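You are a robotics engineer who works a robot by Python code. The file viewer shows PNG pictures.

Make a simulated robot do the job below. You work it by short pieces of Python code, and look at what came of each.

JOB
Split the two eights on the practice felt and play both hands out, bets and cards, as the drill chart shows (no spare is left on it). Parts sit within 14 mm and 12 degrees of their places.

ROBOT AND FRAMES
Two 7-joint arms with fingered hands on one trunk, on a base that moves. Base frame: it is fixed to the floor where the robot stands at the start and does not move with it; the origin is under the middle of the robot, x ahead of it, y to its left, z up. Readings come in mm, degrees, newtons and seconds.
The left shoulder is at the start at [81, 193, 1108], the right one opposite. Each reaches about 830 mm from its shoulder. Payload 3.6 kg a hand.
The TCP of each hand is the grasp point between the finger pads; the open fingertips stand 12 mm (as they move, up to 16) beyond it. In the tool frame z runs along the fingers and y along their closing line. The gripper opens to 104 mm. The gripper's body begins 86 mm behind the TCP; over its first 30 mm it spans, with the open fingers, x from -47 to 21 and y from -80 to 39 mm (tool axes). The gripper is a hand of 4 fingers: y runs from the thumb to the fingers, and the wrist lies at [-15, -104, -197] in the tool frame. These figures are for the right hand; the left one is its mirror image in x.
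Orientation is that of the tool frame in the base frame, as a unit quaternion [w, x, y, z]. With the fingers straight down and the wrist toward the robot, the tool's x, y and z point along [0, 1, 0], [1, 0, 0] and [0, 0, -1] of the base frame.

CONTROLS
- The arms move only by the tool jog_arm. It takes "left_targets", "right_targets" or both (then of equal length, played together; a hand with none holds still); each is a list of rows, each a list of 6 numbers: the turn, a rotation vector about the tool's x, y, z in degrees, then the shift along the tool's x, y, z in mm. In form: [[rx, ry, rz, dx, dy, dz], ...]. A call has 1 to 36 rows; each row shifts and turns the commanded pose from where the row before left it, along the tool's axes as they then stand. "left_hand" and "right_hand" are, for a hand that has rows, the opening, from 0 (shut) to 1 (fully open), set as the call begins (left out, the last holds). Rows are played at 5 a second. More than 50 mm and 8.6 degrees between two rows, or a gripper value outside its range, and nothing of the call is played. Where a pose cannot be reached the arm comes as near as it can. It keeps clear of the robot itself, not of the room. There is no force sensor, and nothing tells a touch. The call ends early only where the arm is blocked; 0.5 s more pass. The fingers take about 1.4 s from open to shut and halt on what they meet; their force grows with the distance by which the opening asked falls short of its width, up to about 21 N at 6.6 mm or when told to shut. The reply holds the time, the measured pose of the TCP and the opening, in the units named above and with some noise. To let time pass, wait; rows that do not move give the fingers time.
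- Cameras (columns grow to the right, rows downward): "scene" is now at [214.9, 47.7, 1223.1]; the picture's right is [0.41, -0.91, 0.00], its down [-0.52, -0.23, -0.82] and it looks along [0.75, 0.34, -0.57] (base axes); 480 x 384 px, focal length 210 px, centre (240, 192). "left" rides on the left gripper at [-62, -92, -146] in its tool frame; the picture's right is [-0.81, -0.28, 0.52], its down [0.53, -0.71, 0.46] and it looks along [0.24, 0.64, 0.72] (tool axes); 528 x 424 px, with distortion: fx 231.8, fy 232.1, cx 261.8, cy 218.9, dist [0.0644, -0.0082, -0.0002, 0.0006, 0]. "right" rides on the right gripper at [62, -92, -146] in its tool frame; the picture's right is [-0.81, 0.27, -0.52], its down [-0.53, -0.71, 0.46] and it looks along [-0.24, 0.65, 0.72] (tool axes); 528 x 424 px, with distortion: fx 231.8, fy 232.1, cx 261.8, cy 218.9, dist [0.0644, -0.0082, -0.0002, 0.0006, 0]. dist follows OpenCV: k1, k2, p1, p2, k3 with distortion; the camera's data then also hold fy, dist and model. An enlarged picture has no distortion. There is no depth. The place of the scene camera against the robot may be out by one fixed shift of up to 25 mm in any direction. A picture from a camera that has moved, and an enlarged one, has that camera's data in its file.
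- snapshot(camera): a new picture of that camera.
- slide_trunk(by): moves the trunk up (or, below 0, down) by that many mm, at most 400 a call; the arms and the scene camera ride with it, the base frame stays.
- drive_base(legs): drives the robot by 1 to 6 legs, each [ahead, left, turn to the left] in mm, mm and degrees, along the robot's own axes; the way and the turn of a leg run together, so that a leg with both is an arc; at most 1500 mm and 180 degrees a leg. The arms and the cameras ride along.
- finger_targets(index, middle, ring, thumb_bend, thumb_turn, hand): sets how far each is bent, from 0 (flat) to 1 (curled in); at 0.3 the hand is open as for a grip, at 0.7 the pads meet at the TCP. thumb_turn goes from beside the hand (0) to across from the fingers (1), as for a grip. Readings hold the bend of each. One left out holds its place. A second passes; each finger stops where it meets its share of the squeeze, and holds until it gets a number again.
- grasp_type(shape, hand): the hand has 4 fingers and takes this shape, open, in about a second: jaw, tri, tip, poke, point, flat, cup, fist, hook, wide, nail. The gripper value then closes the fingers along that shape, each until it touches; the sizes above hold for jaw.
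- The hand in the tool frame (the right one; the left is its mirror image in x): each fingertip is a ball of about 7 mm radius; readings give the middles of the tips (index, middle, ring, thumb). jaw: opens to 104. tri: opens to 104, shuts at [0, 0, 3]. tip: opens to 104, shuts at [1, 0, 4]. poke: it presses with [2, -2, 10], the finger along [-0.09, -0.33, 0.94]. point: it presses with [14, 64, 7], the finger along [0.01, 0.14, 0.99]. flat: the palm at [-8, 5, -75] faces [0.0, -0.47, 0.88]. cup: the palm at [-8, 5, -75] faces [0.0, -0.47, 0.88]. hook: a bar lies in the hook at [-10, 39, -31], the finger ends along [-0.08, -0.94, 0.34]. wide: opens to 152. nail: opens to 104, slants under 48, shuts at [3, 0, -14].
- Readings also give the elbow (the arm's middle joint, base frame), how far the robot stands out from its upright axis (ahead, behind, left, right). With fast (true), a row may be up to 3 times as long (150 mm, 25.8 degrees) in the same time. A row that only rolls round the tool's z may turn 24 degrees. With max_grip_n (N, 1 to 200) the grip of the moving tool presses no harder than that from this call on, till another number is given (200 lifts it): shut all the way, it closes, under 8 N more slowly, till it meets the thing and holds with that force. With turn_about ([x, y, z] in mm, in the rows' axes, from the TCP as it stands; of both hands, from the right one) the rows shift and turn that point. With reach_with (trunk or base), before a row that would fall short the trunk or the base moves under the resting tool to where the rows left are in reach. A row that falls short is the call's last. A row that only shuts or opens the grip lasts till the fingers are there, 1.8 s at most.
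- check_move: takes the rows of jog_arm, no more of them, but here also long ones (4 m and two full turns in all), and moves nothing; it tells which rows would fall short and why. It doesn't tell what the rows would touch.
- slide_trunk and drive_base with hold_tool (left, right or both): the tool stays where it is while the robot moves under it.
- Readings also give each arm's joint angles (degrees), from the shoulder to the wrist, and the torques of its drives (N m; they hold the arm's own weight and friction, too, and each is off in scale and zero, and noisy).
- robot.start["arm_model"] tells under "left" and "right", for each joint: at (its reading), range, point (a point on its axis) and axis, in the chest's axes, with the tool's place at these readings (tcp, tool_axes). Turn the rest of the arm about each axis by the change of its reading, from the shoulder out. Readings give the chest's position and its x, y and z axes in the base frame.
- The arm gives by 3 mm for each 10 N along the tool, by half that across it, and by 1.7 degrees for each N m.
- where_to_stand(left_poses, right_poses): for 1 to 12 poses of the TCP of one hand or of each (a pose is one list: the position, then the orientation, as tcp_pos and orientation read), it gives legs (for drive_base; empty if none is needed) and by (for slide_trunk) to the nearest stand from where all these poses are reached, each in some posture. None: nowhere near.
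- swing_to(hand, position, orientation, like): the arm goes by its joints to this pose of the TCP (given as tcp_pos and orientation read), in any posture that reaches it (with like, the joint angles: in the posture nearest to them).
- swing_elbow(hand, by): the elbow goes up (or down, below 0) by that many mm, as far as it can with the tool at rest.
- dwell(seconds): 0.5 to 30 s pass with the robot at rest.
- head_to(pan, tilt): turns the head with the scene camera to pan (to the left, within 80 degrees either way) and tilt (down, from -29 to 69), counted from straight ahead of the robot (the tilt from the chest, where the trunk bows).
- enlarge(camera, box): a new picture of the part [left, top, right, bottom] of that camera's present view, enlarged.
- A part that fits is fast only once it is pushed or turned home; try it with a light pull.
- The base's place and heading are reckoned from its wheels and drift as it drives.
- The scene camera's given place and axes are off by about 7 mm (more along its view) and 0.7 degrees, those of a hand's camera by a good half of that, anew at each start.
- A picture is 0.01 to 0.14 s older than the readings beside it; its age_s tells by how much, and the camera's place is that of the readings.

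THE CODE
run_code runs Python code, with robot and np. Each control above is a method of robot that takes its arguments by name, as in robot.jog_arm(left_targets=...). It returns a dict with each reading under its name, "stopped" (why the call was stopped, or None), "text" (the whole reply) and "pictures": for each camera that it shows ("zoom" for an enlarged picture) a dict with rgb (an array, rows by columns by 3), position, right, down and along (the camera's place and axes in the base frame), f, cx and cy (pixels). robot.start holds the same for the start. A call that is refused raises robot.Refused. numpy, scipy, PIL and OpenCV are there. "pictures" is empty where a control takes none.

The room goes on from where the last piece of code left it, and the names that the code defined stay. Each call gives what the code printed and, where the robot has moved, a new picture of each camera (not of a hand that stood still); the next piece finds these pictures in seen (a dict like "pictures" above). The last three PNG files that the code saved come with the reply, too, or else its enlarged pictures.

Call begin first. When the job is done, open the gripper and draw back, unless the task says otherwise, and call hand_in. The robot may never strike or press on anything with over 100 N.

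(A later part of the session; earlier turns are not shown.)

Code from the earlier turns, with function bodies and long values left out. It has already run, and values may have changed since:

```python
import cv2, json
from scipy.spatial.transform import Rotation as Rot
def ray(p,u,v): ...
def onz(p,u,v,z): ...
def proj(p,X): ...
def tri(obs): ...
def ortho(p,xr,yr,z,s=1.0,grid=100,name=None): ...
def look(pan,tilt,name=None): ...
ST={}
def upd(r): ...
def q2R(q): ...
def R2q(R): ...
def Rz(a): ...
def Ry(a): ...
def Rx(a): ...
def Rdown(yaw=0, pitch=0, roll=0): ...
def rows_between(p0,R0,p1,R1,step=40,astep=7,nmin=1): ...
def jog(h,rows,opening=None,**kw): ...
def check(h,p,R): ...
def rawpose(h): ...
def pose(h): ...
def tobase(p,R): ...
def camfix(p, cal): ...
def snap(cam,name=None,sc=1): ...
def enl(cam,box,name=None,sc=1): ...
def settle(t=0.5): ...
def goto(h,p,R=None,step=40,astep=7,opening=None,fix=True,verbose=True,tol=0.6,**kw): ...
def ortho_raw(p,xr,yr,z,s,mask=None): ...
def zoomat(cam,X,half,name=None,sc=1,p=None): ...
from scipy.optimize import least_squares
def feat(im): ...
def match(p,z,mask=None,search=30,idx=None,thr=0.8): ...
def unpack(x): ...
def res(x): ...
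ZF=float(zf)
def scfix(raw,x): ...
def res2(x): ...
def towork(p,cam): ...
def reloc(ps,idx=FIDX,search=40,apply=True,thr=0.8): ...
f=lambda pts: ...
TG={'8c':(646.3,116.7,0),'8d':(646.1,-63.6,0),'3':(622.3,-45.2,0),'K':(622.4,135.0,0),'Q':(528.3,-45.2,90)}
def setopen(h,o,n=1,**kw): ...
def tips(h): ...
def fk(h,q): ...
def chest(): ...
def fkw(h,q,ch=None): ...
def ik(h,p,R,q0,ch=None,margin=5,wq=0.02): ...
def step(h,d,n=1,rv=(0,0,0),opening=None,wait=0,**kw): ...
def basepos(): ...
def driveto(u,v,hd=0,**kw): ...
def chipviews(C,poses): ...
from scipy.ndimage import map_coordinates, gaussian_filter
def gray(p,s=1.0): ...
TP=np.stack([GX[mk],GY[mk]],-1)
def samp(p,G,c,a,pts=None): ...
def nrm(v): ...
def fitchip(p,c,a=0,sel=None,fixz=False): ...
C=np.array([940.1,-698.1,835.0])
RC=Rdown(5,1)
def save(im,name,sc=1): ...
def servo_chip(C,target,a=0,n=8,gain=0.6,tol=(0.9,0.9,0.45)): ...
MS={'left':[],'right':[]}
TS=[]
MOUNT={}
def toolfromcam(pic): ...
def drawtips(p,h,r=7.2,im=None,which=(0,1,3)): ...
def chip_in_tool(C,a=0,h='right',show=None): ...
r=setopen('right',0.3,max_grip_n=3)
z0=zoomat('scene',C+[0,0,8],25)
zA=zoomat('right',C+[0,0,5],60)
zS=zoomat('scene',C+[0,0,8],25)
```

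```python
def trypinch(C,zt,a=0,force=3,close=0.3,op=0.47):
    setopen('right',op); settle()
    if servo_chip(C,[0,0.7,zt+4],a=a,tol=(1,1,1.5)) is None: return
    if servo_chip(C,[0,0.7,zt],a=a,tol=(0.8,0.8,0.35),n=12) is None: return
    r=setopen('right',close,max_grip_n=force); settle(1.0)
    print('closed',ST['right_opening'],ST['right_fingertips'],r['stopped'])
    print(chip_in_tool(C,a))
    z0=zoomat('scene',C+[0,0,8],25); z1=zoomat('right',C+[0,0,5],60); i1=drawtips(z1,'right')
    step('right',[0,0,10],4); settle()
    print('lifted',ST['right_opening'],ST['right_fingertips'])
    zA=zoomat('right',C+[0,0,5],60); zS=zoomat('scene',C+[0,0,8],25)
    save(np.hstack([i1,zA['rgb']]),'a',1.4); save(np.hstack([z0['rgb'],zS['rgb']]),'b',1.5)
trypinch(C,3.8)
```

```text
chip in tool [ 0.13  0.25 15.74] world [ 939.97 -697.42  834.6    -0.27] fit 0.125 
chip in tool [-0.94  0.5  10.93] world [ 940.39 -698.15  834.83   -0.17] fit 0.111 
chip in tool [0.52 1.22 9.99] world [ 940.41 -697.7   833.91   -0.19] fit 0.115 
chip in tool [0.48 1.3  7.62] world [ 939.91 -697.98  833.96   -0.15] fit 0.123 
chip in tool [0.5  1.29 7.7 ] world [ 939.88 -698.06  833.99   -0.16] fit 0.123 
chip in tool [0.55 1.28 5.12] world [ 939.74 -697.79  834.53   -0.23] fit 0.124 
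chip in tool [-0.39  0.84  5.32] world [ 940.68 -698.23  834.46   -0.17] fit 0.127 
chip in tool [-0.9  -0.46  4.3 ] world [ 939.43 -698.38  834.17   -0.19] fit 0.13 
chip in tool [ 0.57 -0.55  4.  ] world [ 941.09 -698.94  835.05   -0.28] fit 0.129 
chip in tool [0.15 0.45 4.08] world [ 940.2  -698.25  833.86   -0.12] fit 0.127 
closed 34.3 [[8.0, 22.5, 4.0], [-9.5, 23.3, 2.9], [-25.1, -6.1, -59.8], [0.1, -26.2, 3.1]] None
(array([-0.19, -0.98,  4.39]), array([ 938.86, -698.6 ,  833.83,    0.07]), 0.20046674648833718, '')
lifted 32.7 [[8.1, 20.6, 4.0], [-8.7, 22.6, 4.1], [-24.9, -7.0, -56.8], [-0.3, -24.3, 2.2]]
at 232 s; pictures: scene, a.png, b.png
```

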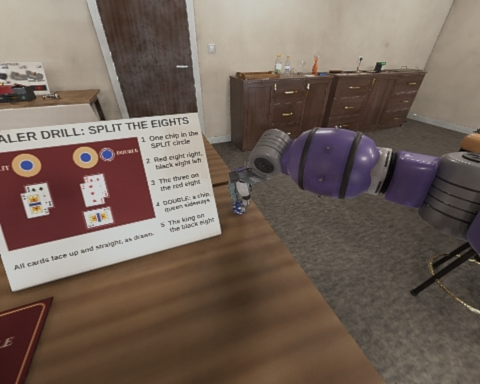

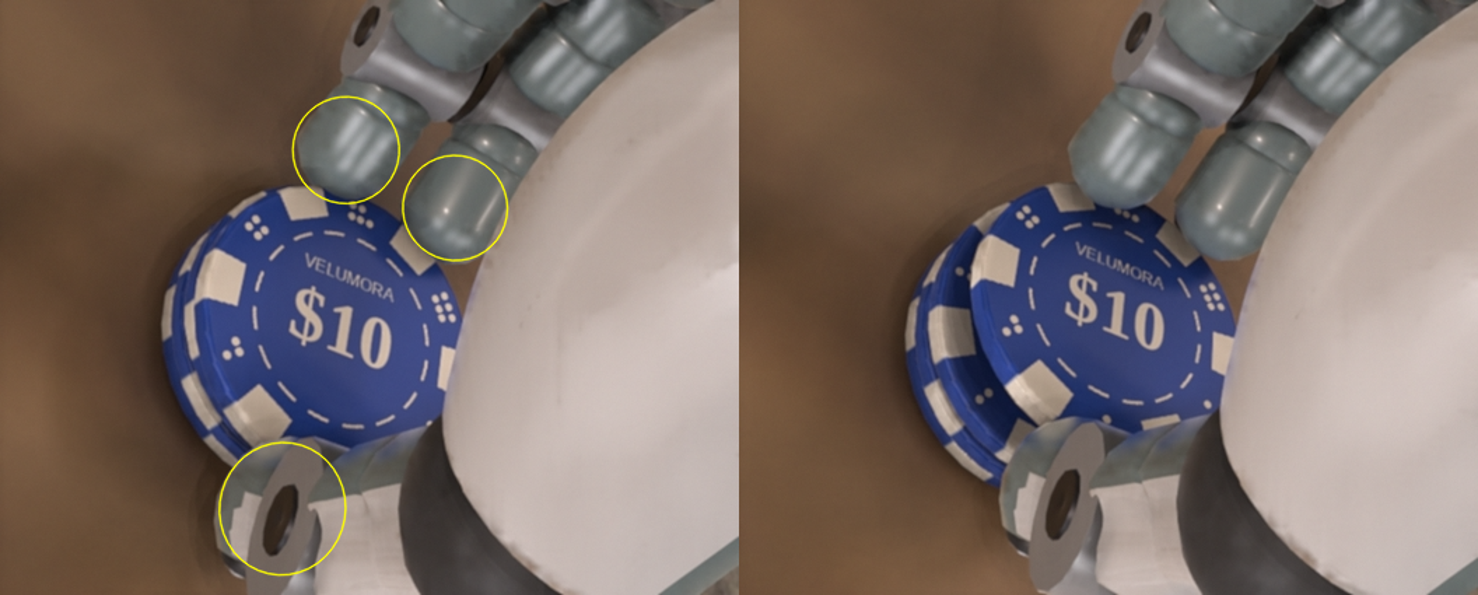

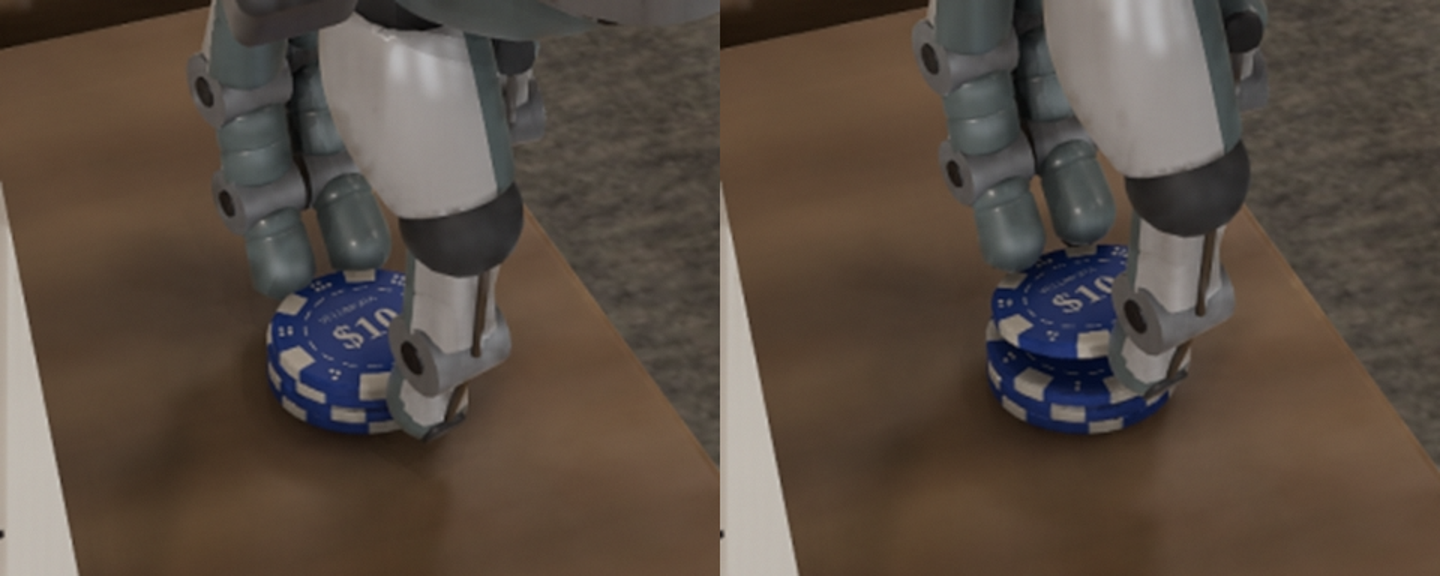

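```python
def heldchip(h='right',a=0):
    p,R=pose(h); guess=p+R@np.array([0,-0.5,6])
    z=zoomat(h,guess,50); p,R=toolfromcam(z)
    sel=(np.hypot(*TP.T)<15)&((TP@R[:2,1])>-8)
    x,e=fitchip(z,p+R@np.array([0,-0.5,6]),a,sel=sel)
    return R.T@(x[:3]-p),x[3],e
for i in range(4):
    print(heldchip(),ST['right_opening'],ST['right_fingertips']); settle(3)
```

```text
(array([-0.65,  1.62,  7.13]), np.float64(0.9151454279004183), 0.3857450651823123) 32.7 [[8.1, 20.6, 4.0], [-8.7, 22.6, 4.1], [-24.9, -7.0, -56.8], [-0.3, -24.3, 2.2]]
(array([-0.07,  0.64,  6.93]), np.float64(1.0439114201756343), 0.35589628704141985) 29.8 [[8.3, 20.2, 4.1], [-8.7, 22.6, 4.1], [-24.7, -7.6, -55.9], [0.6, -24.0, 3.0]]
(array([-0.07,  0.63,  6.91]), np.float64(1.0452684599394153), 0.3548871209725013) 29.8 [[8.3, 20.2, 4.1], [-8.7, 22.6, 4.1], [-24.7, -7.6, -55.9], [0.6, -24.0, 3.0]]
(array([-0.06,  0.63,  6.9 ]), np.float64(1.0469428717012605), 0.3550411334595802) 29.8 [[8.3, 20.2, 4.1], [-8.7, 22.6, 4.1], [-24.7, -7.6, -55.9], [0.6, -24.0, 3.0]]
at 244 s; pictures: scene, right, 603_zoom.png, 606_zoom.png, 609_zoom.png
```

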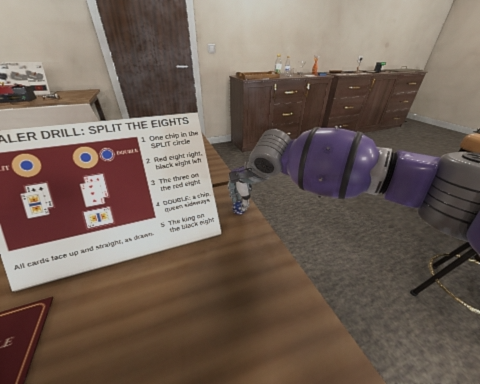

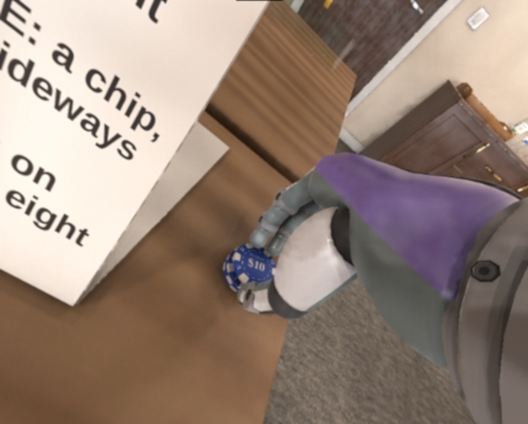

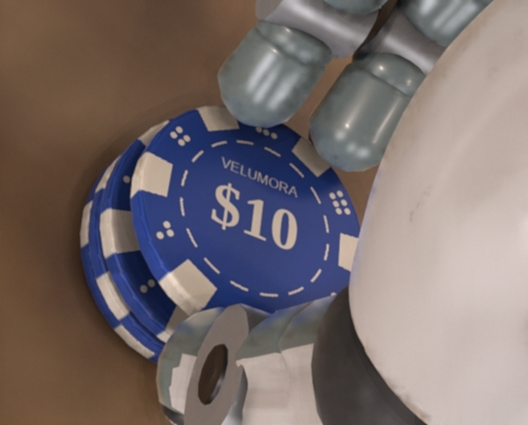

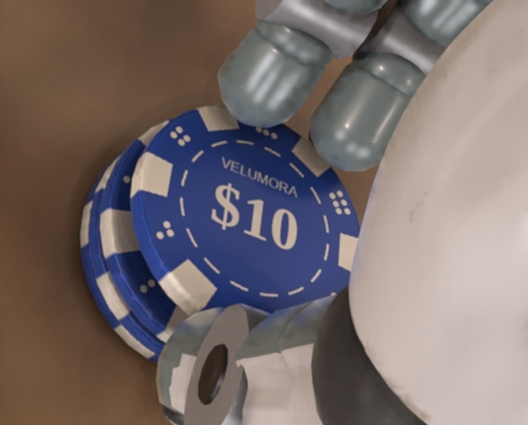

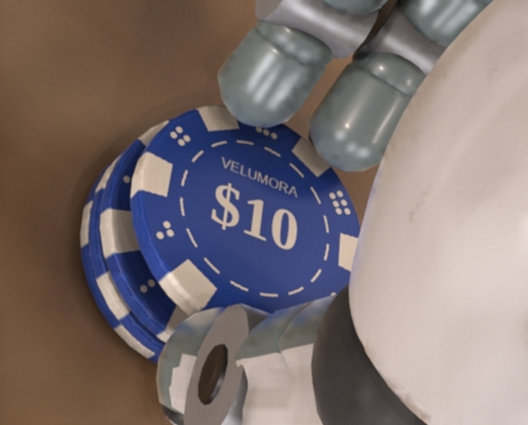

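```python
step('right',[0,0,-7.5],4); settle()
zS=zoomat('scene',C+[0,0,8],25,'c',1.5)
print(pose('right')[0],heldchip())
setopen('right',0.47); settle()
print(chip_in_tool(C))
trypinch(C,2.9,force=2)
for i in range(2):
    settle(2); print(heldchip(),ST['right_opening'],ST['right_fingertips'])
```

```text
[ 938.25 -697.77  841.1 ] (array([0.43, 0.42, 6.78]), np.float64(-3.8714161820810684), 0.236296872684792)
(array([0.15, 0.14, 5.45]), array([ 938.22, -697.45,  833.39,   -3.77]), 0.11998369480159499, '')
chip in tool [0.22 0.15 5.39] world [ 938.21 -697.39  833.45   -3.77] fit 0.119 
chip in tool [0.21 0.16 6.52] world [ 938.69 -697.84  834.03   -3.99] fit 0.117 
chip in tool [0.24 0.17 6.46] world [ 938.7  -697.81  834.09   -3.99] fit 0.117 
chip in tool [0.26 0.16 4.8 ] world [ 937.68 -696.82  834.08   -3.86] fit 0.122 
chip in tool [0.18 0.22 3.42] world [ 938.9  -698.76  834.79   -3.85] fit 0.13 
chip in tool [0.22 0.19 3.5 ] world [ 938.9  -698.73  834.83   -3.84] fit 0.13 
chip in tool [0.24 0.2  3.48] world [ 938.9  -698.73  834.75   -3.84] fit 0.131 
chip in tool [1.12 0.73 2.47] world [ 939.12 -698.07  833.68   -3.9 ] fit 0.139 
chip in tool [0.19 0.3  2.56] world [ 938.62 -698.01  833.29   -3.9 ] fit 0.137 
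closed 34.1 [[9.1, 24.4, 4.2], [-9.3, 22.5, 4.3], [-24.4, -6.6, -58.2], [-0.2, -26.1, 3.6]] None
(array([ 0.59, -1.23,  2.2 ]), array([ 937.03, -697.82,  833.6 ,   -4.73]), 0.1836142475578891, '')
lifted 34.1 [[9.1, 24.4, 4.2], [-9.3, 22.5, 4.3], [-24.4, -6.6, -58.2], [-0.2, -26.1, 3.6]]
(array([ 1.23, -2.35,  0.58]), np.float64(-4.122319784373611), 0.13607687968726204) 34.1 [[9.1, 24.4, 4.2], [-9.3, 22.5, 4.3], [-24.4, -6.6, -58.2], [-0.2, -26.1, 3.6]]
(array([ 1.23, -2.34,  0.57]), np.float64(-4.118530628630802), 0.1364797568702878) 34.1 [[9.1, 24.4, 4.2], [-9.3, 22.5, 4.3], [-24.4, -6.6, -58.2], [-0.2, -26.1, 3.6]]
at 265 s; pictures: scene, right, c.png, a.png, b.png
```

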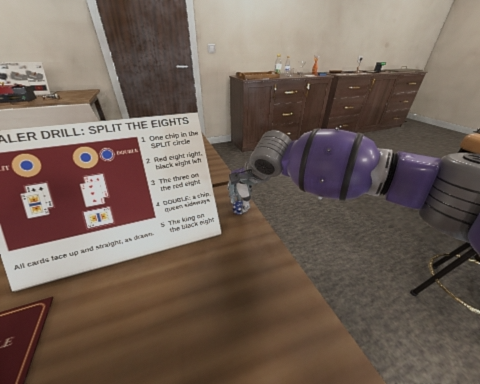

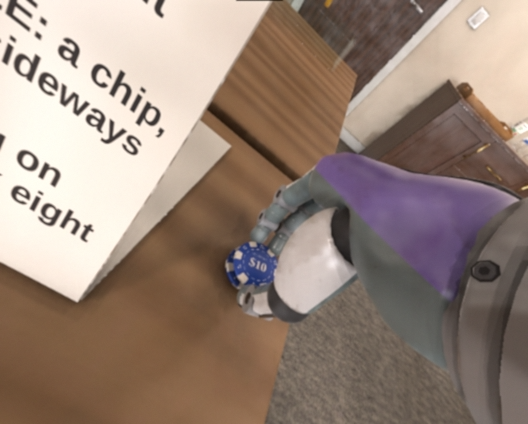

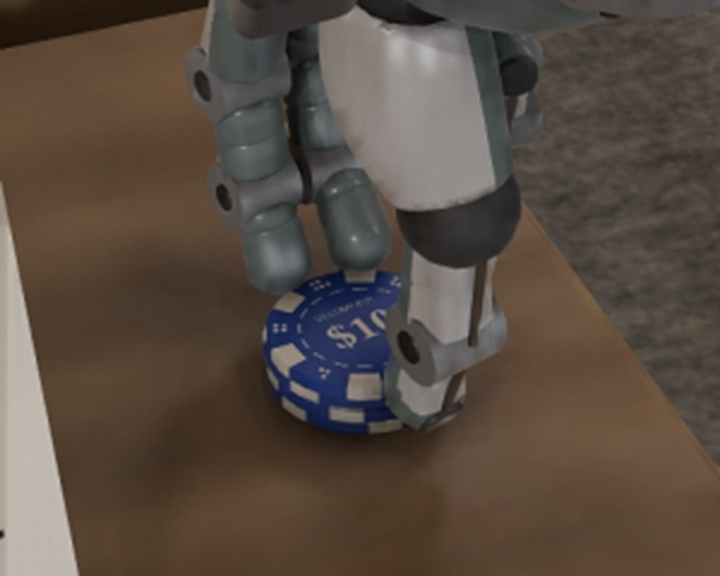

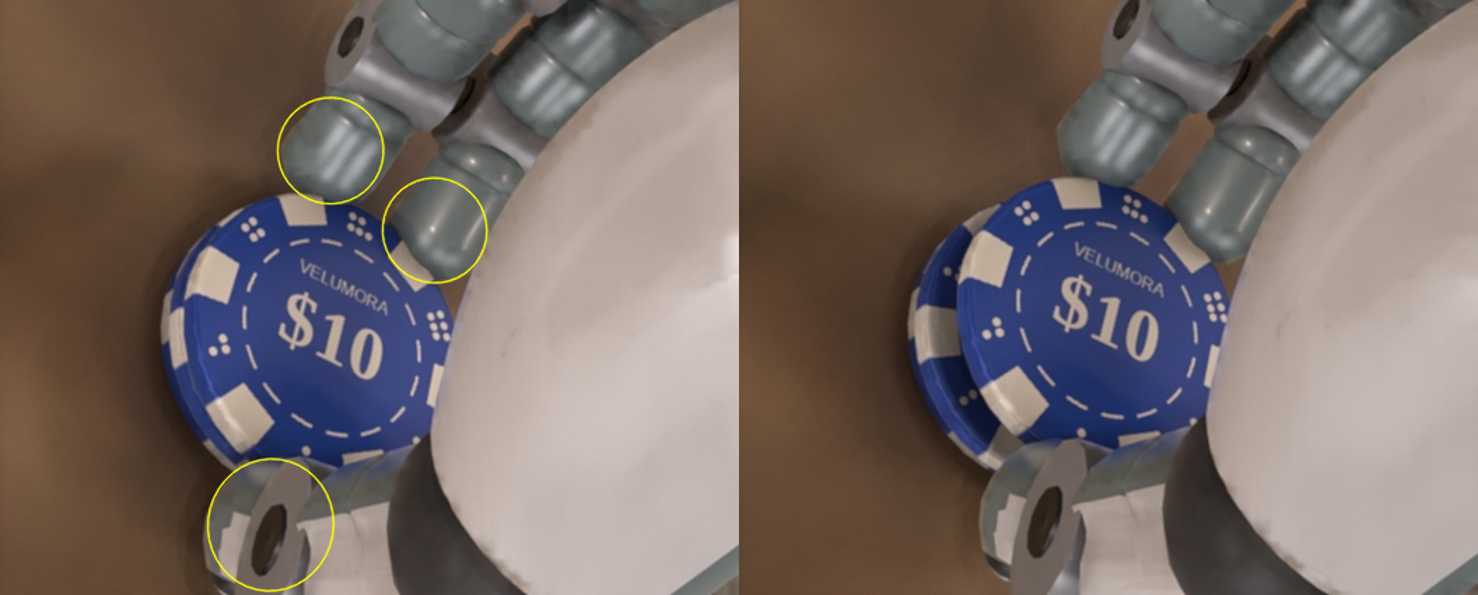

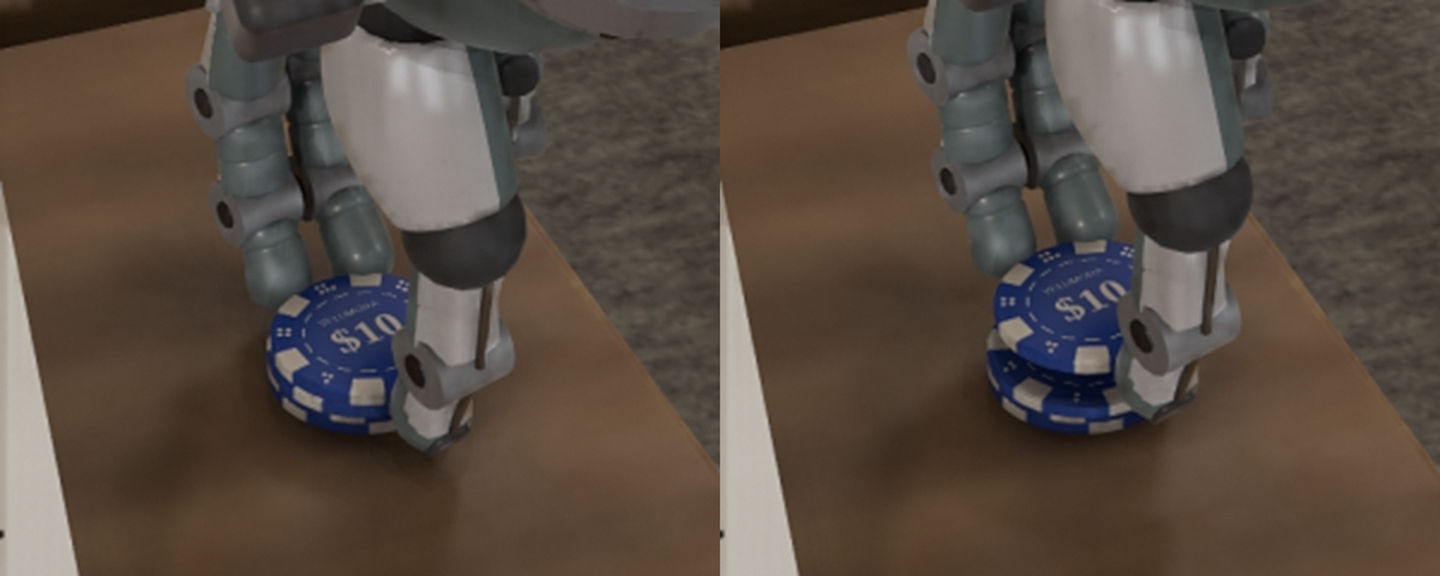

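```python
step('right',[0,0,35],4)
goto('right',[800,-700,880],RC,step=20,fix=False)
zk=zoomat('right',C,44,'c',1.5)
goto('right',[770,-620,880],RC,step=20,fix=False)
print(heldchip(a=-4),ST['right_opening'])
driveto(215,-480)
print(heldchip(a=-4),ST['right_opening'])
robot.head_to(pan=0,tilt=45)
```

```text
right at [ 801.63 -700.13  881.1 ] err [ 1.63 -0.13  1.1 ] 0.24 joints [111.2, 63.9, -83.7, 118.8, -126.5, 66.0, -123.4]
right at [ 769.54 -619.82  880.5 ] err [-0.46  0.18  0.5 ] 0.24 joints [112.2, 54.0, -85.3, 126.7, -132.1, 76.9, -108.6]
(array([ 1.14, -1.57,  1.82]), np.float64(-4.943814968043209), 0.17544827483929432) 33.4
drive None (array([ 208.98, -475.95]), np.float64(-0.2106121968570438))
(array([ 1.01, -1.9 ,  1.48]), np.float64(-4.762506519368062), 0.20395102507155233) 31.8
at 273 s; pictures: scene, right, left, c.png
```

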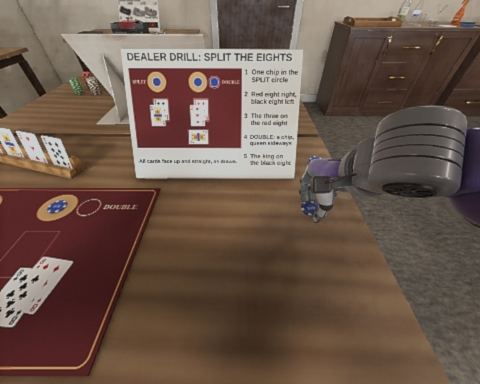

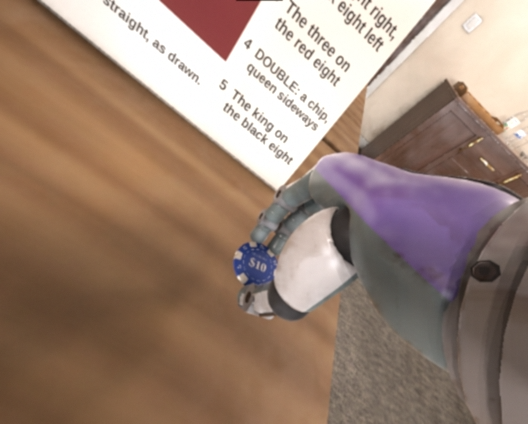

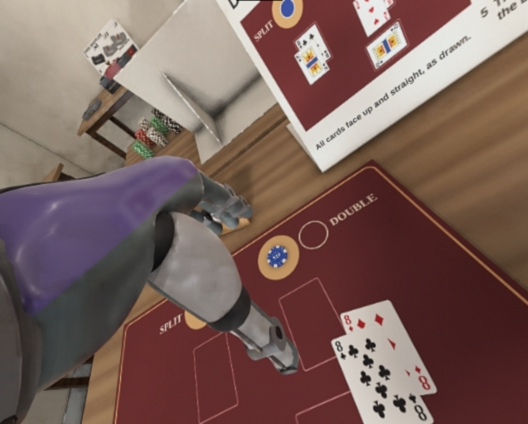

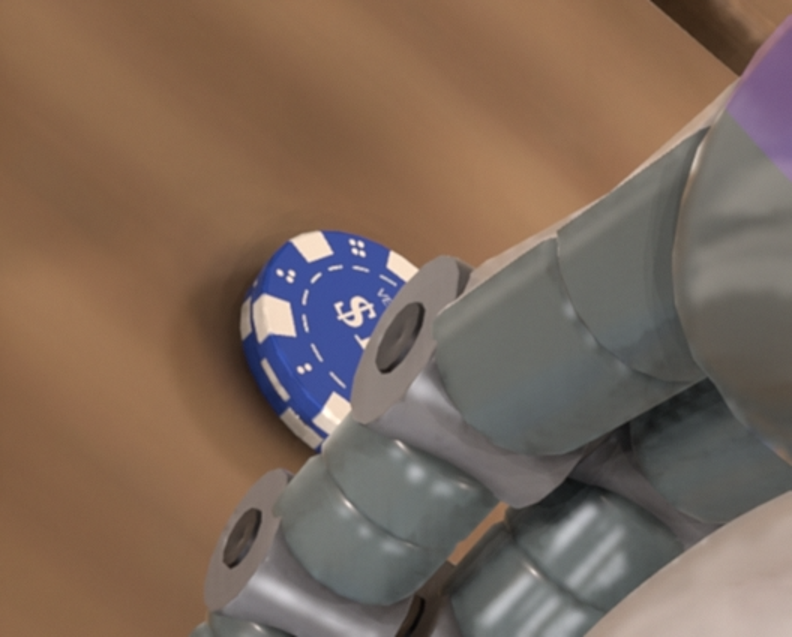

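```python
driveto(200,150)
settle()
print(heldchip(a=-4),ST['right_opening'],ST['right_fingertips'])
reloc([snap('scene')]); reloc([snap('right')],apply=False)
print(pose('right')[0],pose('left')[0])
```

```text
drive None (array([195.22, 152.65]), np.float64(0.6893878031429566))
(array([ 0.64, -1.61,  1.87]), np.float64(-3.444227650201487), 0.051819964543381614) 32.9 [[9.1, 24.4, 4.2], [-9.3, 22.5, 4.3], [-24.4, -6.6, -58.2], [-0.6, -26.3, 3.5]]
reloc n 14 shift at centre [2.89 1.92] yaw -0.13 rms 0.24
reloc n 5 shift at centre [-0.02  0.08] yaw -0.04 rms 0.17
[704.39  21.43 880.2 ] [ 627.35  538.71 1020.  ]
at 280 s; pictures: scene, right, left, 698_zoom.png
```

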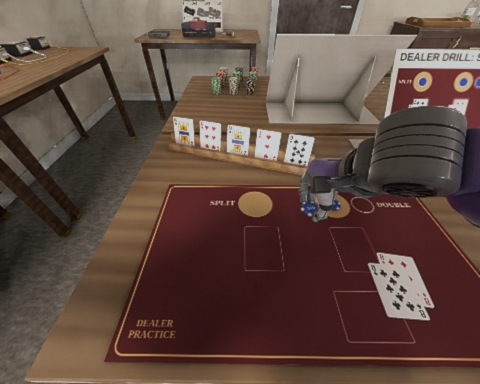

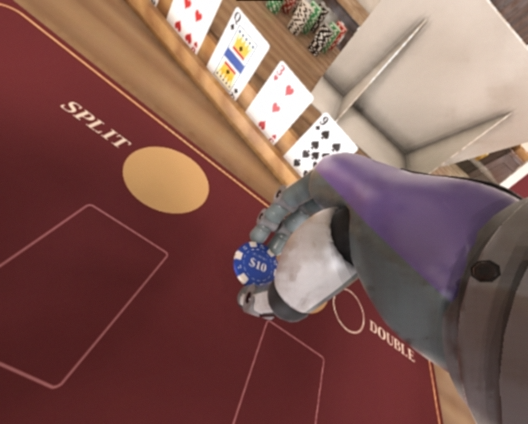

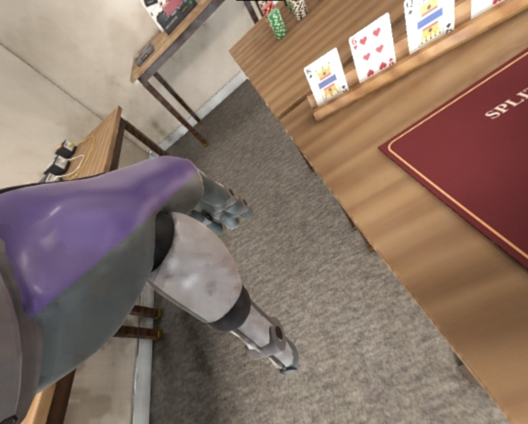

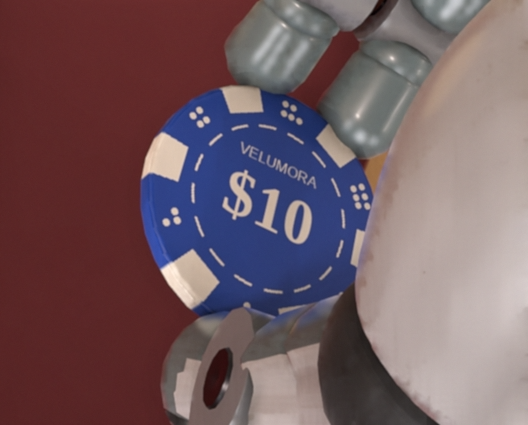

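```python
def placechip(T,a,R=RC):
    ct,_,e=heldchip(a=a); print('held',ct,e)
    off=R@np.array([ct[0],ct[1],0])
    goto('right',[T[0]-off[0],T[1]-off[1],870],R,step=20,fix=False)
    goto('right',[T[0]-off[0],T[1]-off[1],841],R,step=8,fix=False)
    p=pose('right')[0]; e=np.array([T[0]-off[0],T[1]-off[1],836.0])-p
    step('right',[0.7*e[0],0.7*e[1],e[2]],3); settle()
    print(pose('right')[0],ST['right_fingertips'])
    setopen('right',0.42); settle()
    setopen('right',0.55); settle()
    step('right',[0,0,45],4)
placechip((762.4,126.8),-4)
goto('right',[700,40,900],RC,fix=False)
def topview(center,half=(90,120),s=4,name='a',cam='scene',zoomhalf=None,z=None,marks=True):
    z=ZF if z is None else z
    p0=snap(cam); c=np.array([center[0],center[1],z])
    cs=proj(p0,[[c[0]+a*half[0],c[1]+b*half[1],z] for a in(-1,1) for b in(-1,1)])
    H,Wd=p0['rgb'].shape[:2]
    lo=np.maximum(cs.min(0),0);hi=np.minimum(cs.max(0),[Wd,H])
    zz=enl(cam,[lo[0],lo[1],hi[0],hi[1]])
    im,ok=ortho_raw(zz,(c[0]-half[0],c[0]+half[0]),(c[1]-half[1],c[1]+half[1]),z,s)
    if name: save(im,name)
    return im,zz
im,zz=topview((762,40),(60,200),3,z=ZF+3.3)
x,e=fitchip(zz,np.array([762.4,126.8,ZF+3.3]),-4,fixz=True); print(x,e)
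```

```text
held [ 0.64 -1.61  1.87] 0.05142362811551843
right at [762.26 125.51 870.6 ] err [-1.8  -0.79  0.6 ] 0.15 joints [112.2, 31.2, -85.8, 107.6, -134.8, 79.9, -105.8]
right at [765.16 127.41 840.6 ] err [ 1.1   1.11 -0.4 ] 0.04 joints [109.3, 30.6, -87.7, 105.6, -138.3, 77.1, -105.1]
[765.36 127.37 837.  ] [[9.1, 24.4, 4.2], [-9.3, 22.5, 4.3], [-24.4, -6.6, -58.2], [0.0, -26.5, 3.8]]
right at [702.39  40.87 896.1 ] err [ 2.39  0.87 -3.9 ] 0.34 joints [113.1, 50.1, -83.1, 127.0, -130.8, 82.0, -106.8]
[764.64 127.52 827.74  -5.91] 0.26660339302296054
at 291 s; pictures: scene, right, a.png
```

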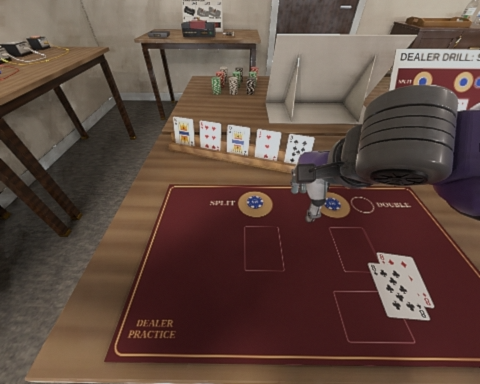

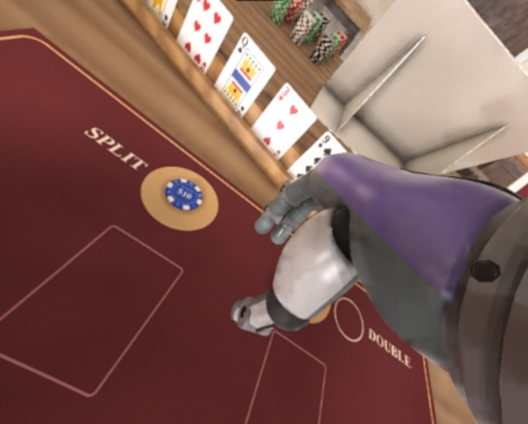

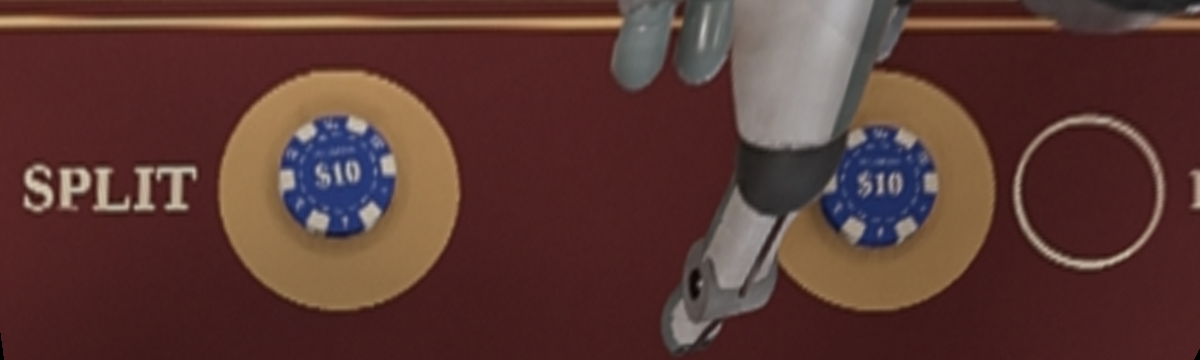

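```python
goto('right',[690,-150,930],Rdown(0),fix=False)
driveto(110,100)
robot.head_to(pan=-10,tilt=55); settle()
reloc([snap('scene')])
CW,CL=63.5,88.9
def cardpts(c):
    R=Rz(c[2])[:2,:2]; return np.array([[CL/2,CW/2],[CL/2,-CW/2],[-CL/2,-CW/2],[-CL/2,CW/2]])@R.T+np.array(c[:2])
def fitcard(pic,c0,z=None,rng=(8,4,1.5),verbose=True):
    z=ZF+0.4 if z is None else z
    G=gaussian_filter(pic['rgb'][...,2].astype(float),0.7)
    E=[(np.array([CL/2*s,t]),np.array([s,0.])) for s in(-1,1) for t in np.arange(-27,27.1,2)]+[(np.array([t,CW/2*s]),np.array([0.,s])) for s in(-1,1) for t in np.arange(-40,40.1,2)]
    P0=np.array([e[0] for e in E]);N0=np.array([e[1] for e in E]); c=np.array(c0,float)
    for r in rng:
        R=Rz(c[2])[:2,:2]; P=P0@R.T+c[:2]; N=N0@R.T; ts=np.arange(-r-1.5,r+1.51,0.1)
        Q=P[:,None,:]+N[:,None,:]*ts[None,:,None]
        uv=proj(pic,np.c_[Q.reshape(-1,2),np.full(Q.size//2,z)])-0.5
        I=map_coordinates(G,[uv[:,1],uv[:,0]],order=1,mode='nearest').reshape(len(P),-1)
        Rr=map_coordinates(pic['rgb'][...,0].astype(float),[uv[:,1],uv[:,0]],order=1,mode='nearest').reshape(len(P),-1)
        D=I[:,:-10]-I[:,10:]; D=gaussian_filter(D,(0,2)); tm=ts[5:-5]
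        red=(Rr[:,10:]>1.15*I[:,10:]+5)
        Dm=np.where(cv2.dilate(red.astype(np.uint8),np.ones((1,9)))>0,D,0)
        k=Dm.argmax(1); st=Dm.max(1); ok=(st>35)&(k>2)&(k<len(tm)-3)
        M=(P+N*tm[k][:,None])[ok]
        f=lambda x:np.einsum('ij,ij->i',(M-x[:2])@Rz(x[2])[:2,:2]-P0[ok],N0[ok])
        if ok.sum()<8: print('no edges'); return c
        s=least_squares(lambda x:np.r_[f(x),(x-c)*0.02],c,loss='cauchy',f_scale=max(0.3,r/6)); c=s.x
    if verbose: print('card',c,'edge pts',int((abs(f(c))<0.6).sum()),'of',len(P0))
    return c
CARD={'8c':np.array([568.4,-104.5,-3.2]),'8d':np.array([588,-127,-8.4])}
def showcards(center,half=(110,150),s=3,name='a',names=None,fit=True,cam='scene',rng=(8,4,1.5)):
    im,zz=topview(center,half,s,None,cam)
    px=lambda P:np.stack([(center[1]+half[1]-P[:,1])*s,(center[0]+half[0]-P[:,0])*s],-1)
    for n in (names or []):
        if fit: print(n,end=' '); CARD[n]=fitcard(zz,CARD[n],rng=rng); print('   off target',CARD[n]-np.array(TG[n]))
        cv2.polylines(im,[(px(cardpts(CARD[n]))*16).astype(np.int32)],True,(0,255,0),1,cv2.LINE_AA,4)
    save(im,name); return zz
zz=showcards((590,-80),names=['8c','8d'])
```

```text
right at [ 691.39 -153.5   931.7 ] err [ 1.39 -3.5   1.7 ] 0.27 joints [113.4, 81.6, -77.0, 123.8, -114.3, 67.5, -133.4]
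drive None (array([114.12, 101.01]), np.float64(0.0616692488817705))
reloc n 9 shift at centre [-0.98 -0.17] yaw -0.04 rms 0.1
8c card [ 567.82 -104.26   -3.81] edge pts 83 of 138
   off target [ -78.48 -220.96   -3.81]
8d card [ 588.05 -126.9    -8.68] edge pts 77 of 138
   off target [-58.05 -63.3   -8.68]
at 296 s; pictures: scene, right, left, a.png
```

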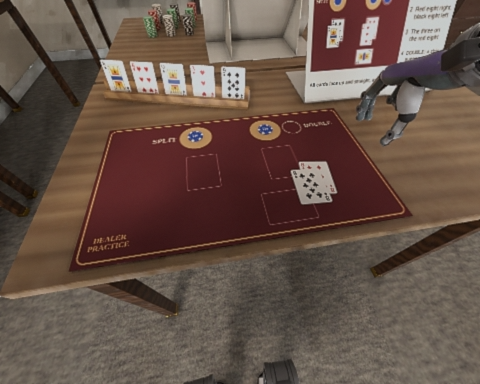

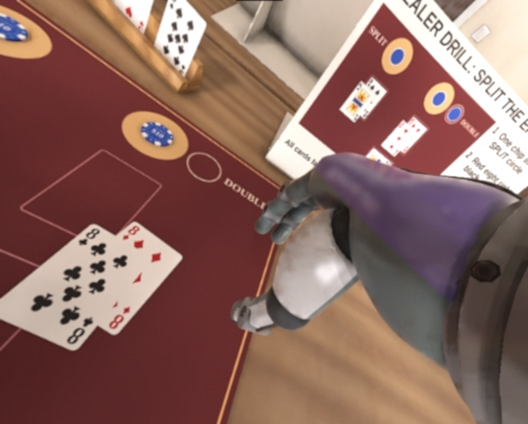

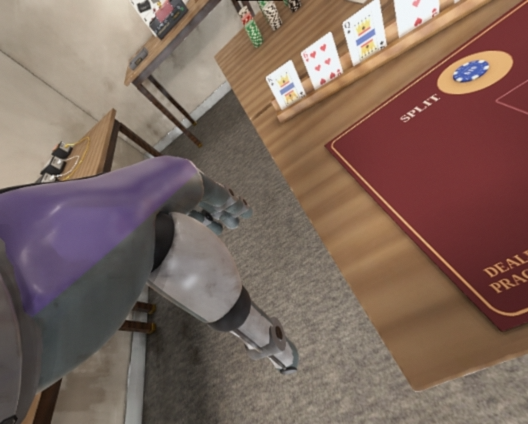

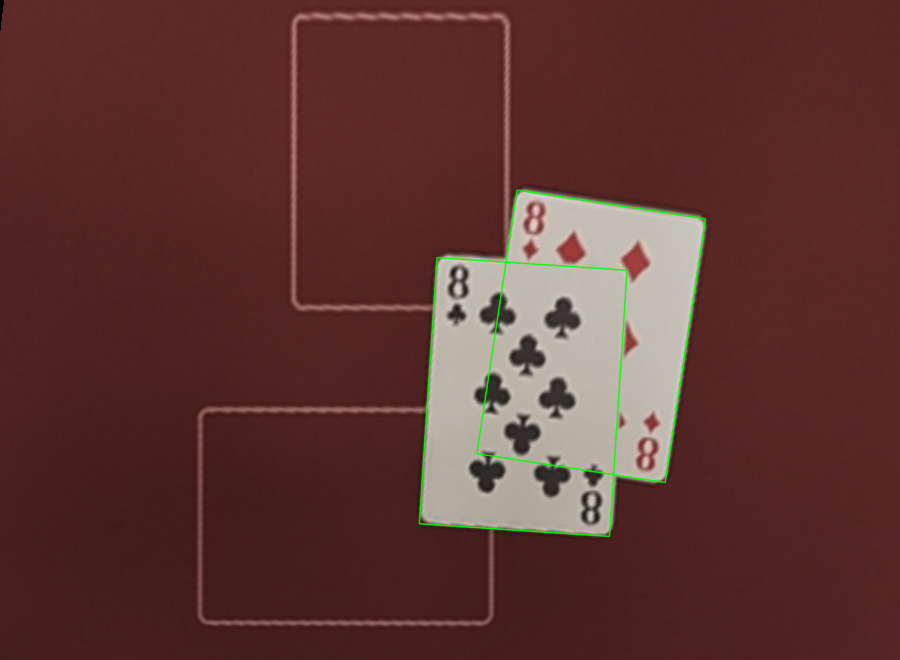

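```python
upd(robot.grasp_type(shape='tip',hand='right'))
def jacobian(h):
    q=np.array(ST[h+'_joint angles']); p,R,_=fkw(h,q); J=[]
    for i in range(7):
        d=np.zeros(7); d[i]=0.01; J.append((fkw(h,q+d)[0]-p)/np.radians(0.01)/1000)
    return np.array(J)
def torq(h,n=3):
    T=[]
    for i in range(n): settle(); T.append(ST[h+'_joint torques'])
    return np.mean(T,0)
def force(h,t0,t1):
    J=jacobian(h); w=np.array([1,1,1,1,4,4,4.])
    return np.linalg.lstsq(J*w[:,None],(t1-t0)*w,rcond=None)[0]
RS=Rdown(0,0.7)
goto('right',[570,-205,880],RS,opening=0.4,fix=False,max_grip_n=200)
goto('right',[570,-205,843],RS,step=10,fix=False)
step('right',[0,0,-2]); t0=torq('right'); z0=pose('right')[0][2]; print(z0)
for i in range(9):
    step('right',[0,0,-1]); t=torq('right',2)
    print(-(i+1),pose('right')[0],toolfromcam(snap('right'))[0][2].round(1),force('right',t0,t),ST['right_fingertips'][0],ST['right_fingertips'][3],(t-t0)[4:])
zS=zoomat('scene',pose('right')[0],40,'a',2)
step('right',[0,0,15],2)
```

```text
right at [ 568.7  -206.29  880.3 ] err [-1.3  -1.29  0.3 ] 0.1 joints [105.7, 87.2, -81.0, 131.5, -125.0, 59.7, -126.4]
right at [ 570.74 -205.02  841.6 ] err [ 0.74 -0.02 -1.4 ] 0.1 joints [100.8, 85.5, -83.8, 130.0, -132.7, 55.5, -122.2]
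841.9
-1 [ 570.8  -205.23  840.4 ] 840.4 [-0.12  0.02  0.17] [-0.5, 28.3, 4.8] [-0.6, -28.0, 2.7] [-0.01 -0.02 -0.01]
-2 [ 571.44 -204.66  840.3 ] 840.4 [-0.28 -0.05  0.34] [-0.5, 28.3, 4.8] [-0.6, -28.0, 2.7] [ 0.01 -0.01 -0.01]
-3 [ 572.17 -203.7   838.2 ] 838.5 [-0.03 -0.    0.05] [-0.5, 28.3, 4.8] [-0.6, -28.0, 2.7] [-0.01 -0.01  0.01]
-4 [ 572.17 -203.7   838.2 ] 838.6 [-0.22 -0.06  0.22] [-0.5, 28.3, 4.8] [-0.6, -28.0, 2.7] [-0.01  0.    0.01]
-5 [ 571.66 -203.28  836.9 ] 836.8 [-0.37 -0.03  0.53] [-0.5, 28.3, 4.8] [-0.6, -28.0, 2.7] [-0.01 -0.01 -0.01]
-6 [ 573.03 -204.    836.9 ] 837.2 [ 0.73  0.15 -2.36] [-0.5, 28.3, 4.8] [-0.6, -28.0, 2.7] [ 0.04  0.08 -0.01]
-7 [ 573.27 -203.85  836.5 ] 836.8 [ 0.13  0.14 -4.25] [-0.5, 28.3, 4.8] [0.4, -29.1, 2.7] [ 0.24  0.23 -0.04]
-8 [ 573.05 -203.91  836.2 ] 835.7 [-0.22  0.28 -5.78] [-0.5, 28.3, 4.8] [0.0, -29.4, 2.3] [ 0.4   0.29 -0.06]
-9 [ 572.58 -203.28  836.1 ] 835.5 [ 0.49  0.42 -8.17] [-0.5, 28.3, 4.8] [0.0, -29.4, 2.3] [ 0.45  0.37 -0.07]
at 316 s; pictures: scene, right, a.png
```

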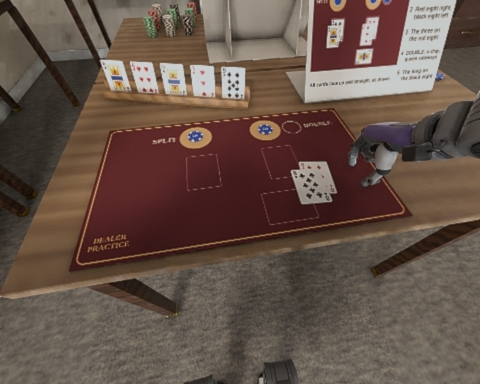

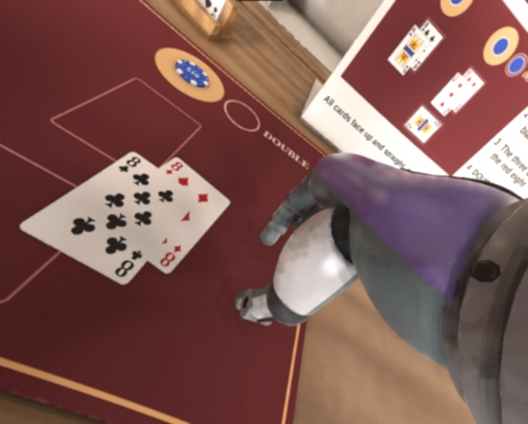

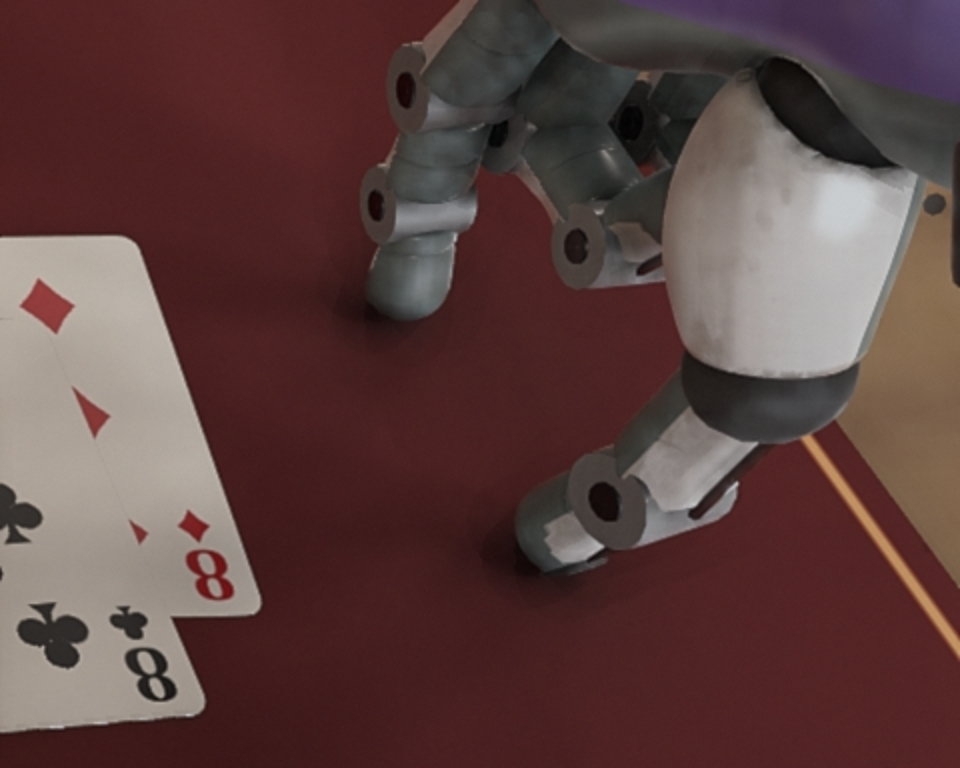

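```python
def press(h,F=4.5,maxd=12,verbose=True):
    step(h,[0,0,-1.5]); t0=torq(h); f=np.zeros(3); d=0
    while d<maxd:
        s=1.5 if -f[2]<1.0 else 1.0
        step(h,[0,0,-s]); d+=s; f=force(h,t0,torq(h,2))
        if -f[2]>F-0.8: break
    if verbose: print('pressed',d,f,pose(h)[0])
    return t0
def planar_rows(h,dxy,dyaw,about=None,stepmm=6,stepdeg=2):
    p,R=pose(h); about=p[:2] if about is None else np.array(about[:2],float)
    n=int(max(2,np.ceil(np.linalg.norm(dxy)/stepmm),np.ceil(abs(dyaw)/stepdeg)))
    rows=[];pp,RR=p,R
    for i in range(1,n+1):
        t=i/n; Q=Rz(dyaw*t); pn=p.copy(); pn[:2]=about+np.array(dxy)*t+Q[:2,:2]@(p[:2]-about); Rn=Q@R
        rows.append([float(x) for x in list(np.degrees(Rot.from_matrix(RR.T@Rn).as_rotvec()))+list(RR.T@(pn-pp))]); pp,RR=pn,Rn
    return rows
def approach(h,c,off=(0,0),yawoff=0,op=0.4,pitch=0.7):
    xy=np.array(c[:2])+Rz(c[2])[:2,:2]@np.array(off,float); R=Rdown(c[2]+yawoff,pitch)
    p=pose(h)[0]
    if p[2]<855: step(h,[0,0,860-p[2]],2)
    goto(h,[xy[0],xy[1],860],R,opening=op,fix=False,verbose=False)
    goto(h,[xy[0],xy[1],843.5],R,step=8,fix=False)
approach('right',CARD['8c'],(-2,21))
t0=press('right')
pA=pose('right')[0]
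jog('right',planar_rows('right',(0,45),0)); settle()
print(pose('right')[0]-pA,force('right',t0,torq('right')),ST['right_fingertips'])
zS=zoomat('scene',[570,-90,830],50,'a',2)
```

```text
right at [567.73 -81.89 843.1 ] err [ 0.51  1.29 -0.4 ] 0.21 joints [102.0, 63.1, -84.9, 136.9, -142.8, 80.6, -98.6]
pressed 6.5 [ 0.4   0.35 -6.03] [568.59 -78.6  836.7 ]
[ 2.74 43.5  -0.3 ] [-1.15  0.21 -5.1 ] [[-0.1, 27.8, 3.7], [-9.2, -3.8, -47.1], [-24.6, -6.9, -55.7], [1.4, -29.5, 3.2]]
at 334 s; pictures: scene, right, a.png
```

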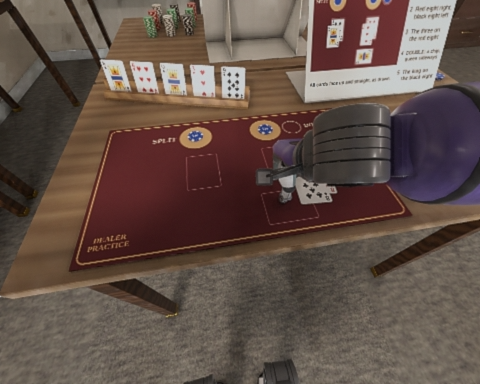

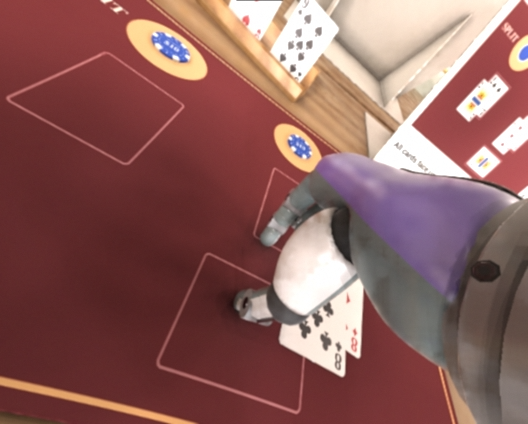

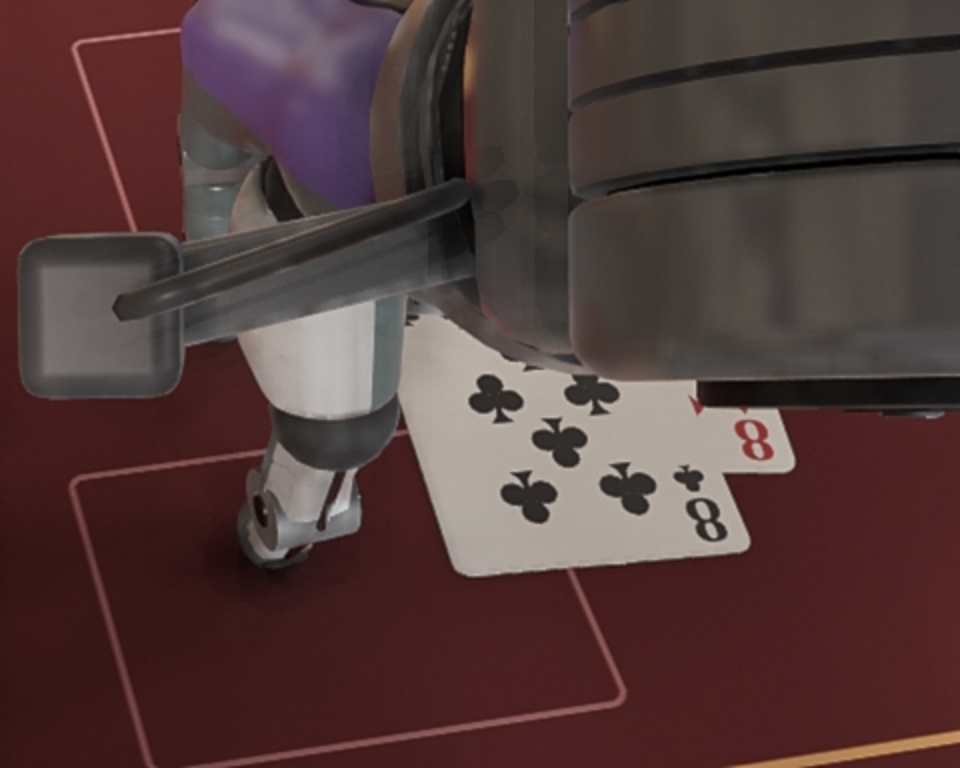

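```python
step('right',[0,0,60],3)
goto('right',[560,-120,930],Rdown(30),fix=False)
ims=[]
r=upd(robot.grasp_type(shape='flat',hand='right')); settle(); print('flat',ST['right_fingertips'],ST['right_bend'])
ims.append(zoomat('scene',tips('right')[0]+[0,0,20],70)['rgb'])
for b in (0.1,0.2,0.3):
    r=upd(robot.finger_targets(index=b,middle=b,ring=b,hand='right')); settle(); print(b,ST['right_fingertips'],ST['right_bend'])
    ims.append(zoomat('scene',tips('right')[0]+[0,0,20],70)['rgb'])
save(np.vstack([np.hstack(ims[:2]),np.hstack(ims[2:])]),'a',1.3)
```

```text
right at [ 558.31 -121.39  930.5 ] err [-1.69 -1.39  0.5 ] 0.31 joints [111.1, 80.2, -74.7, 132.4, -103.4, 60.5, -154.3]
flat [[10.3, 97.1, -23.9], [-12.2, 106.1, -18.4], [-32.5, 96.5, -23.8], [41.6, 57.4, -47.5]] [0.0, 0.0, 0.0, 0.32, 0.0]
0.1 [[9.6, 85.1, -13.2], [-11.1, 91.4, -7.3], [-31.2, 86.2, -13.9], [42.1, 56.6, -47.1]] [0.1, 0.1, 0.1, 0.33, 0.05]
0.2 [[8.5, 73.2, -4.2], [-11.4, 76.1, 1.2], [-29.1, 74.2, -4.0], [42.1, 56.6, -47.1]] [0.2, 0.2, 0.2, 0.33, 0.12]
0.3 [[6.4, 53.8, 4.3], [-10.7, 58.3, 3.9], [-28.1, 59.9, -0.1], [42.1, 56.6, -47.1]] [0.33, 0.3, 0.3, 0.33, 0.13]
at 343 s; pictures: scene, right, a.png
```

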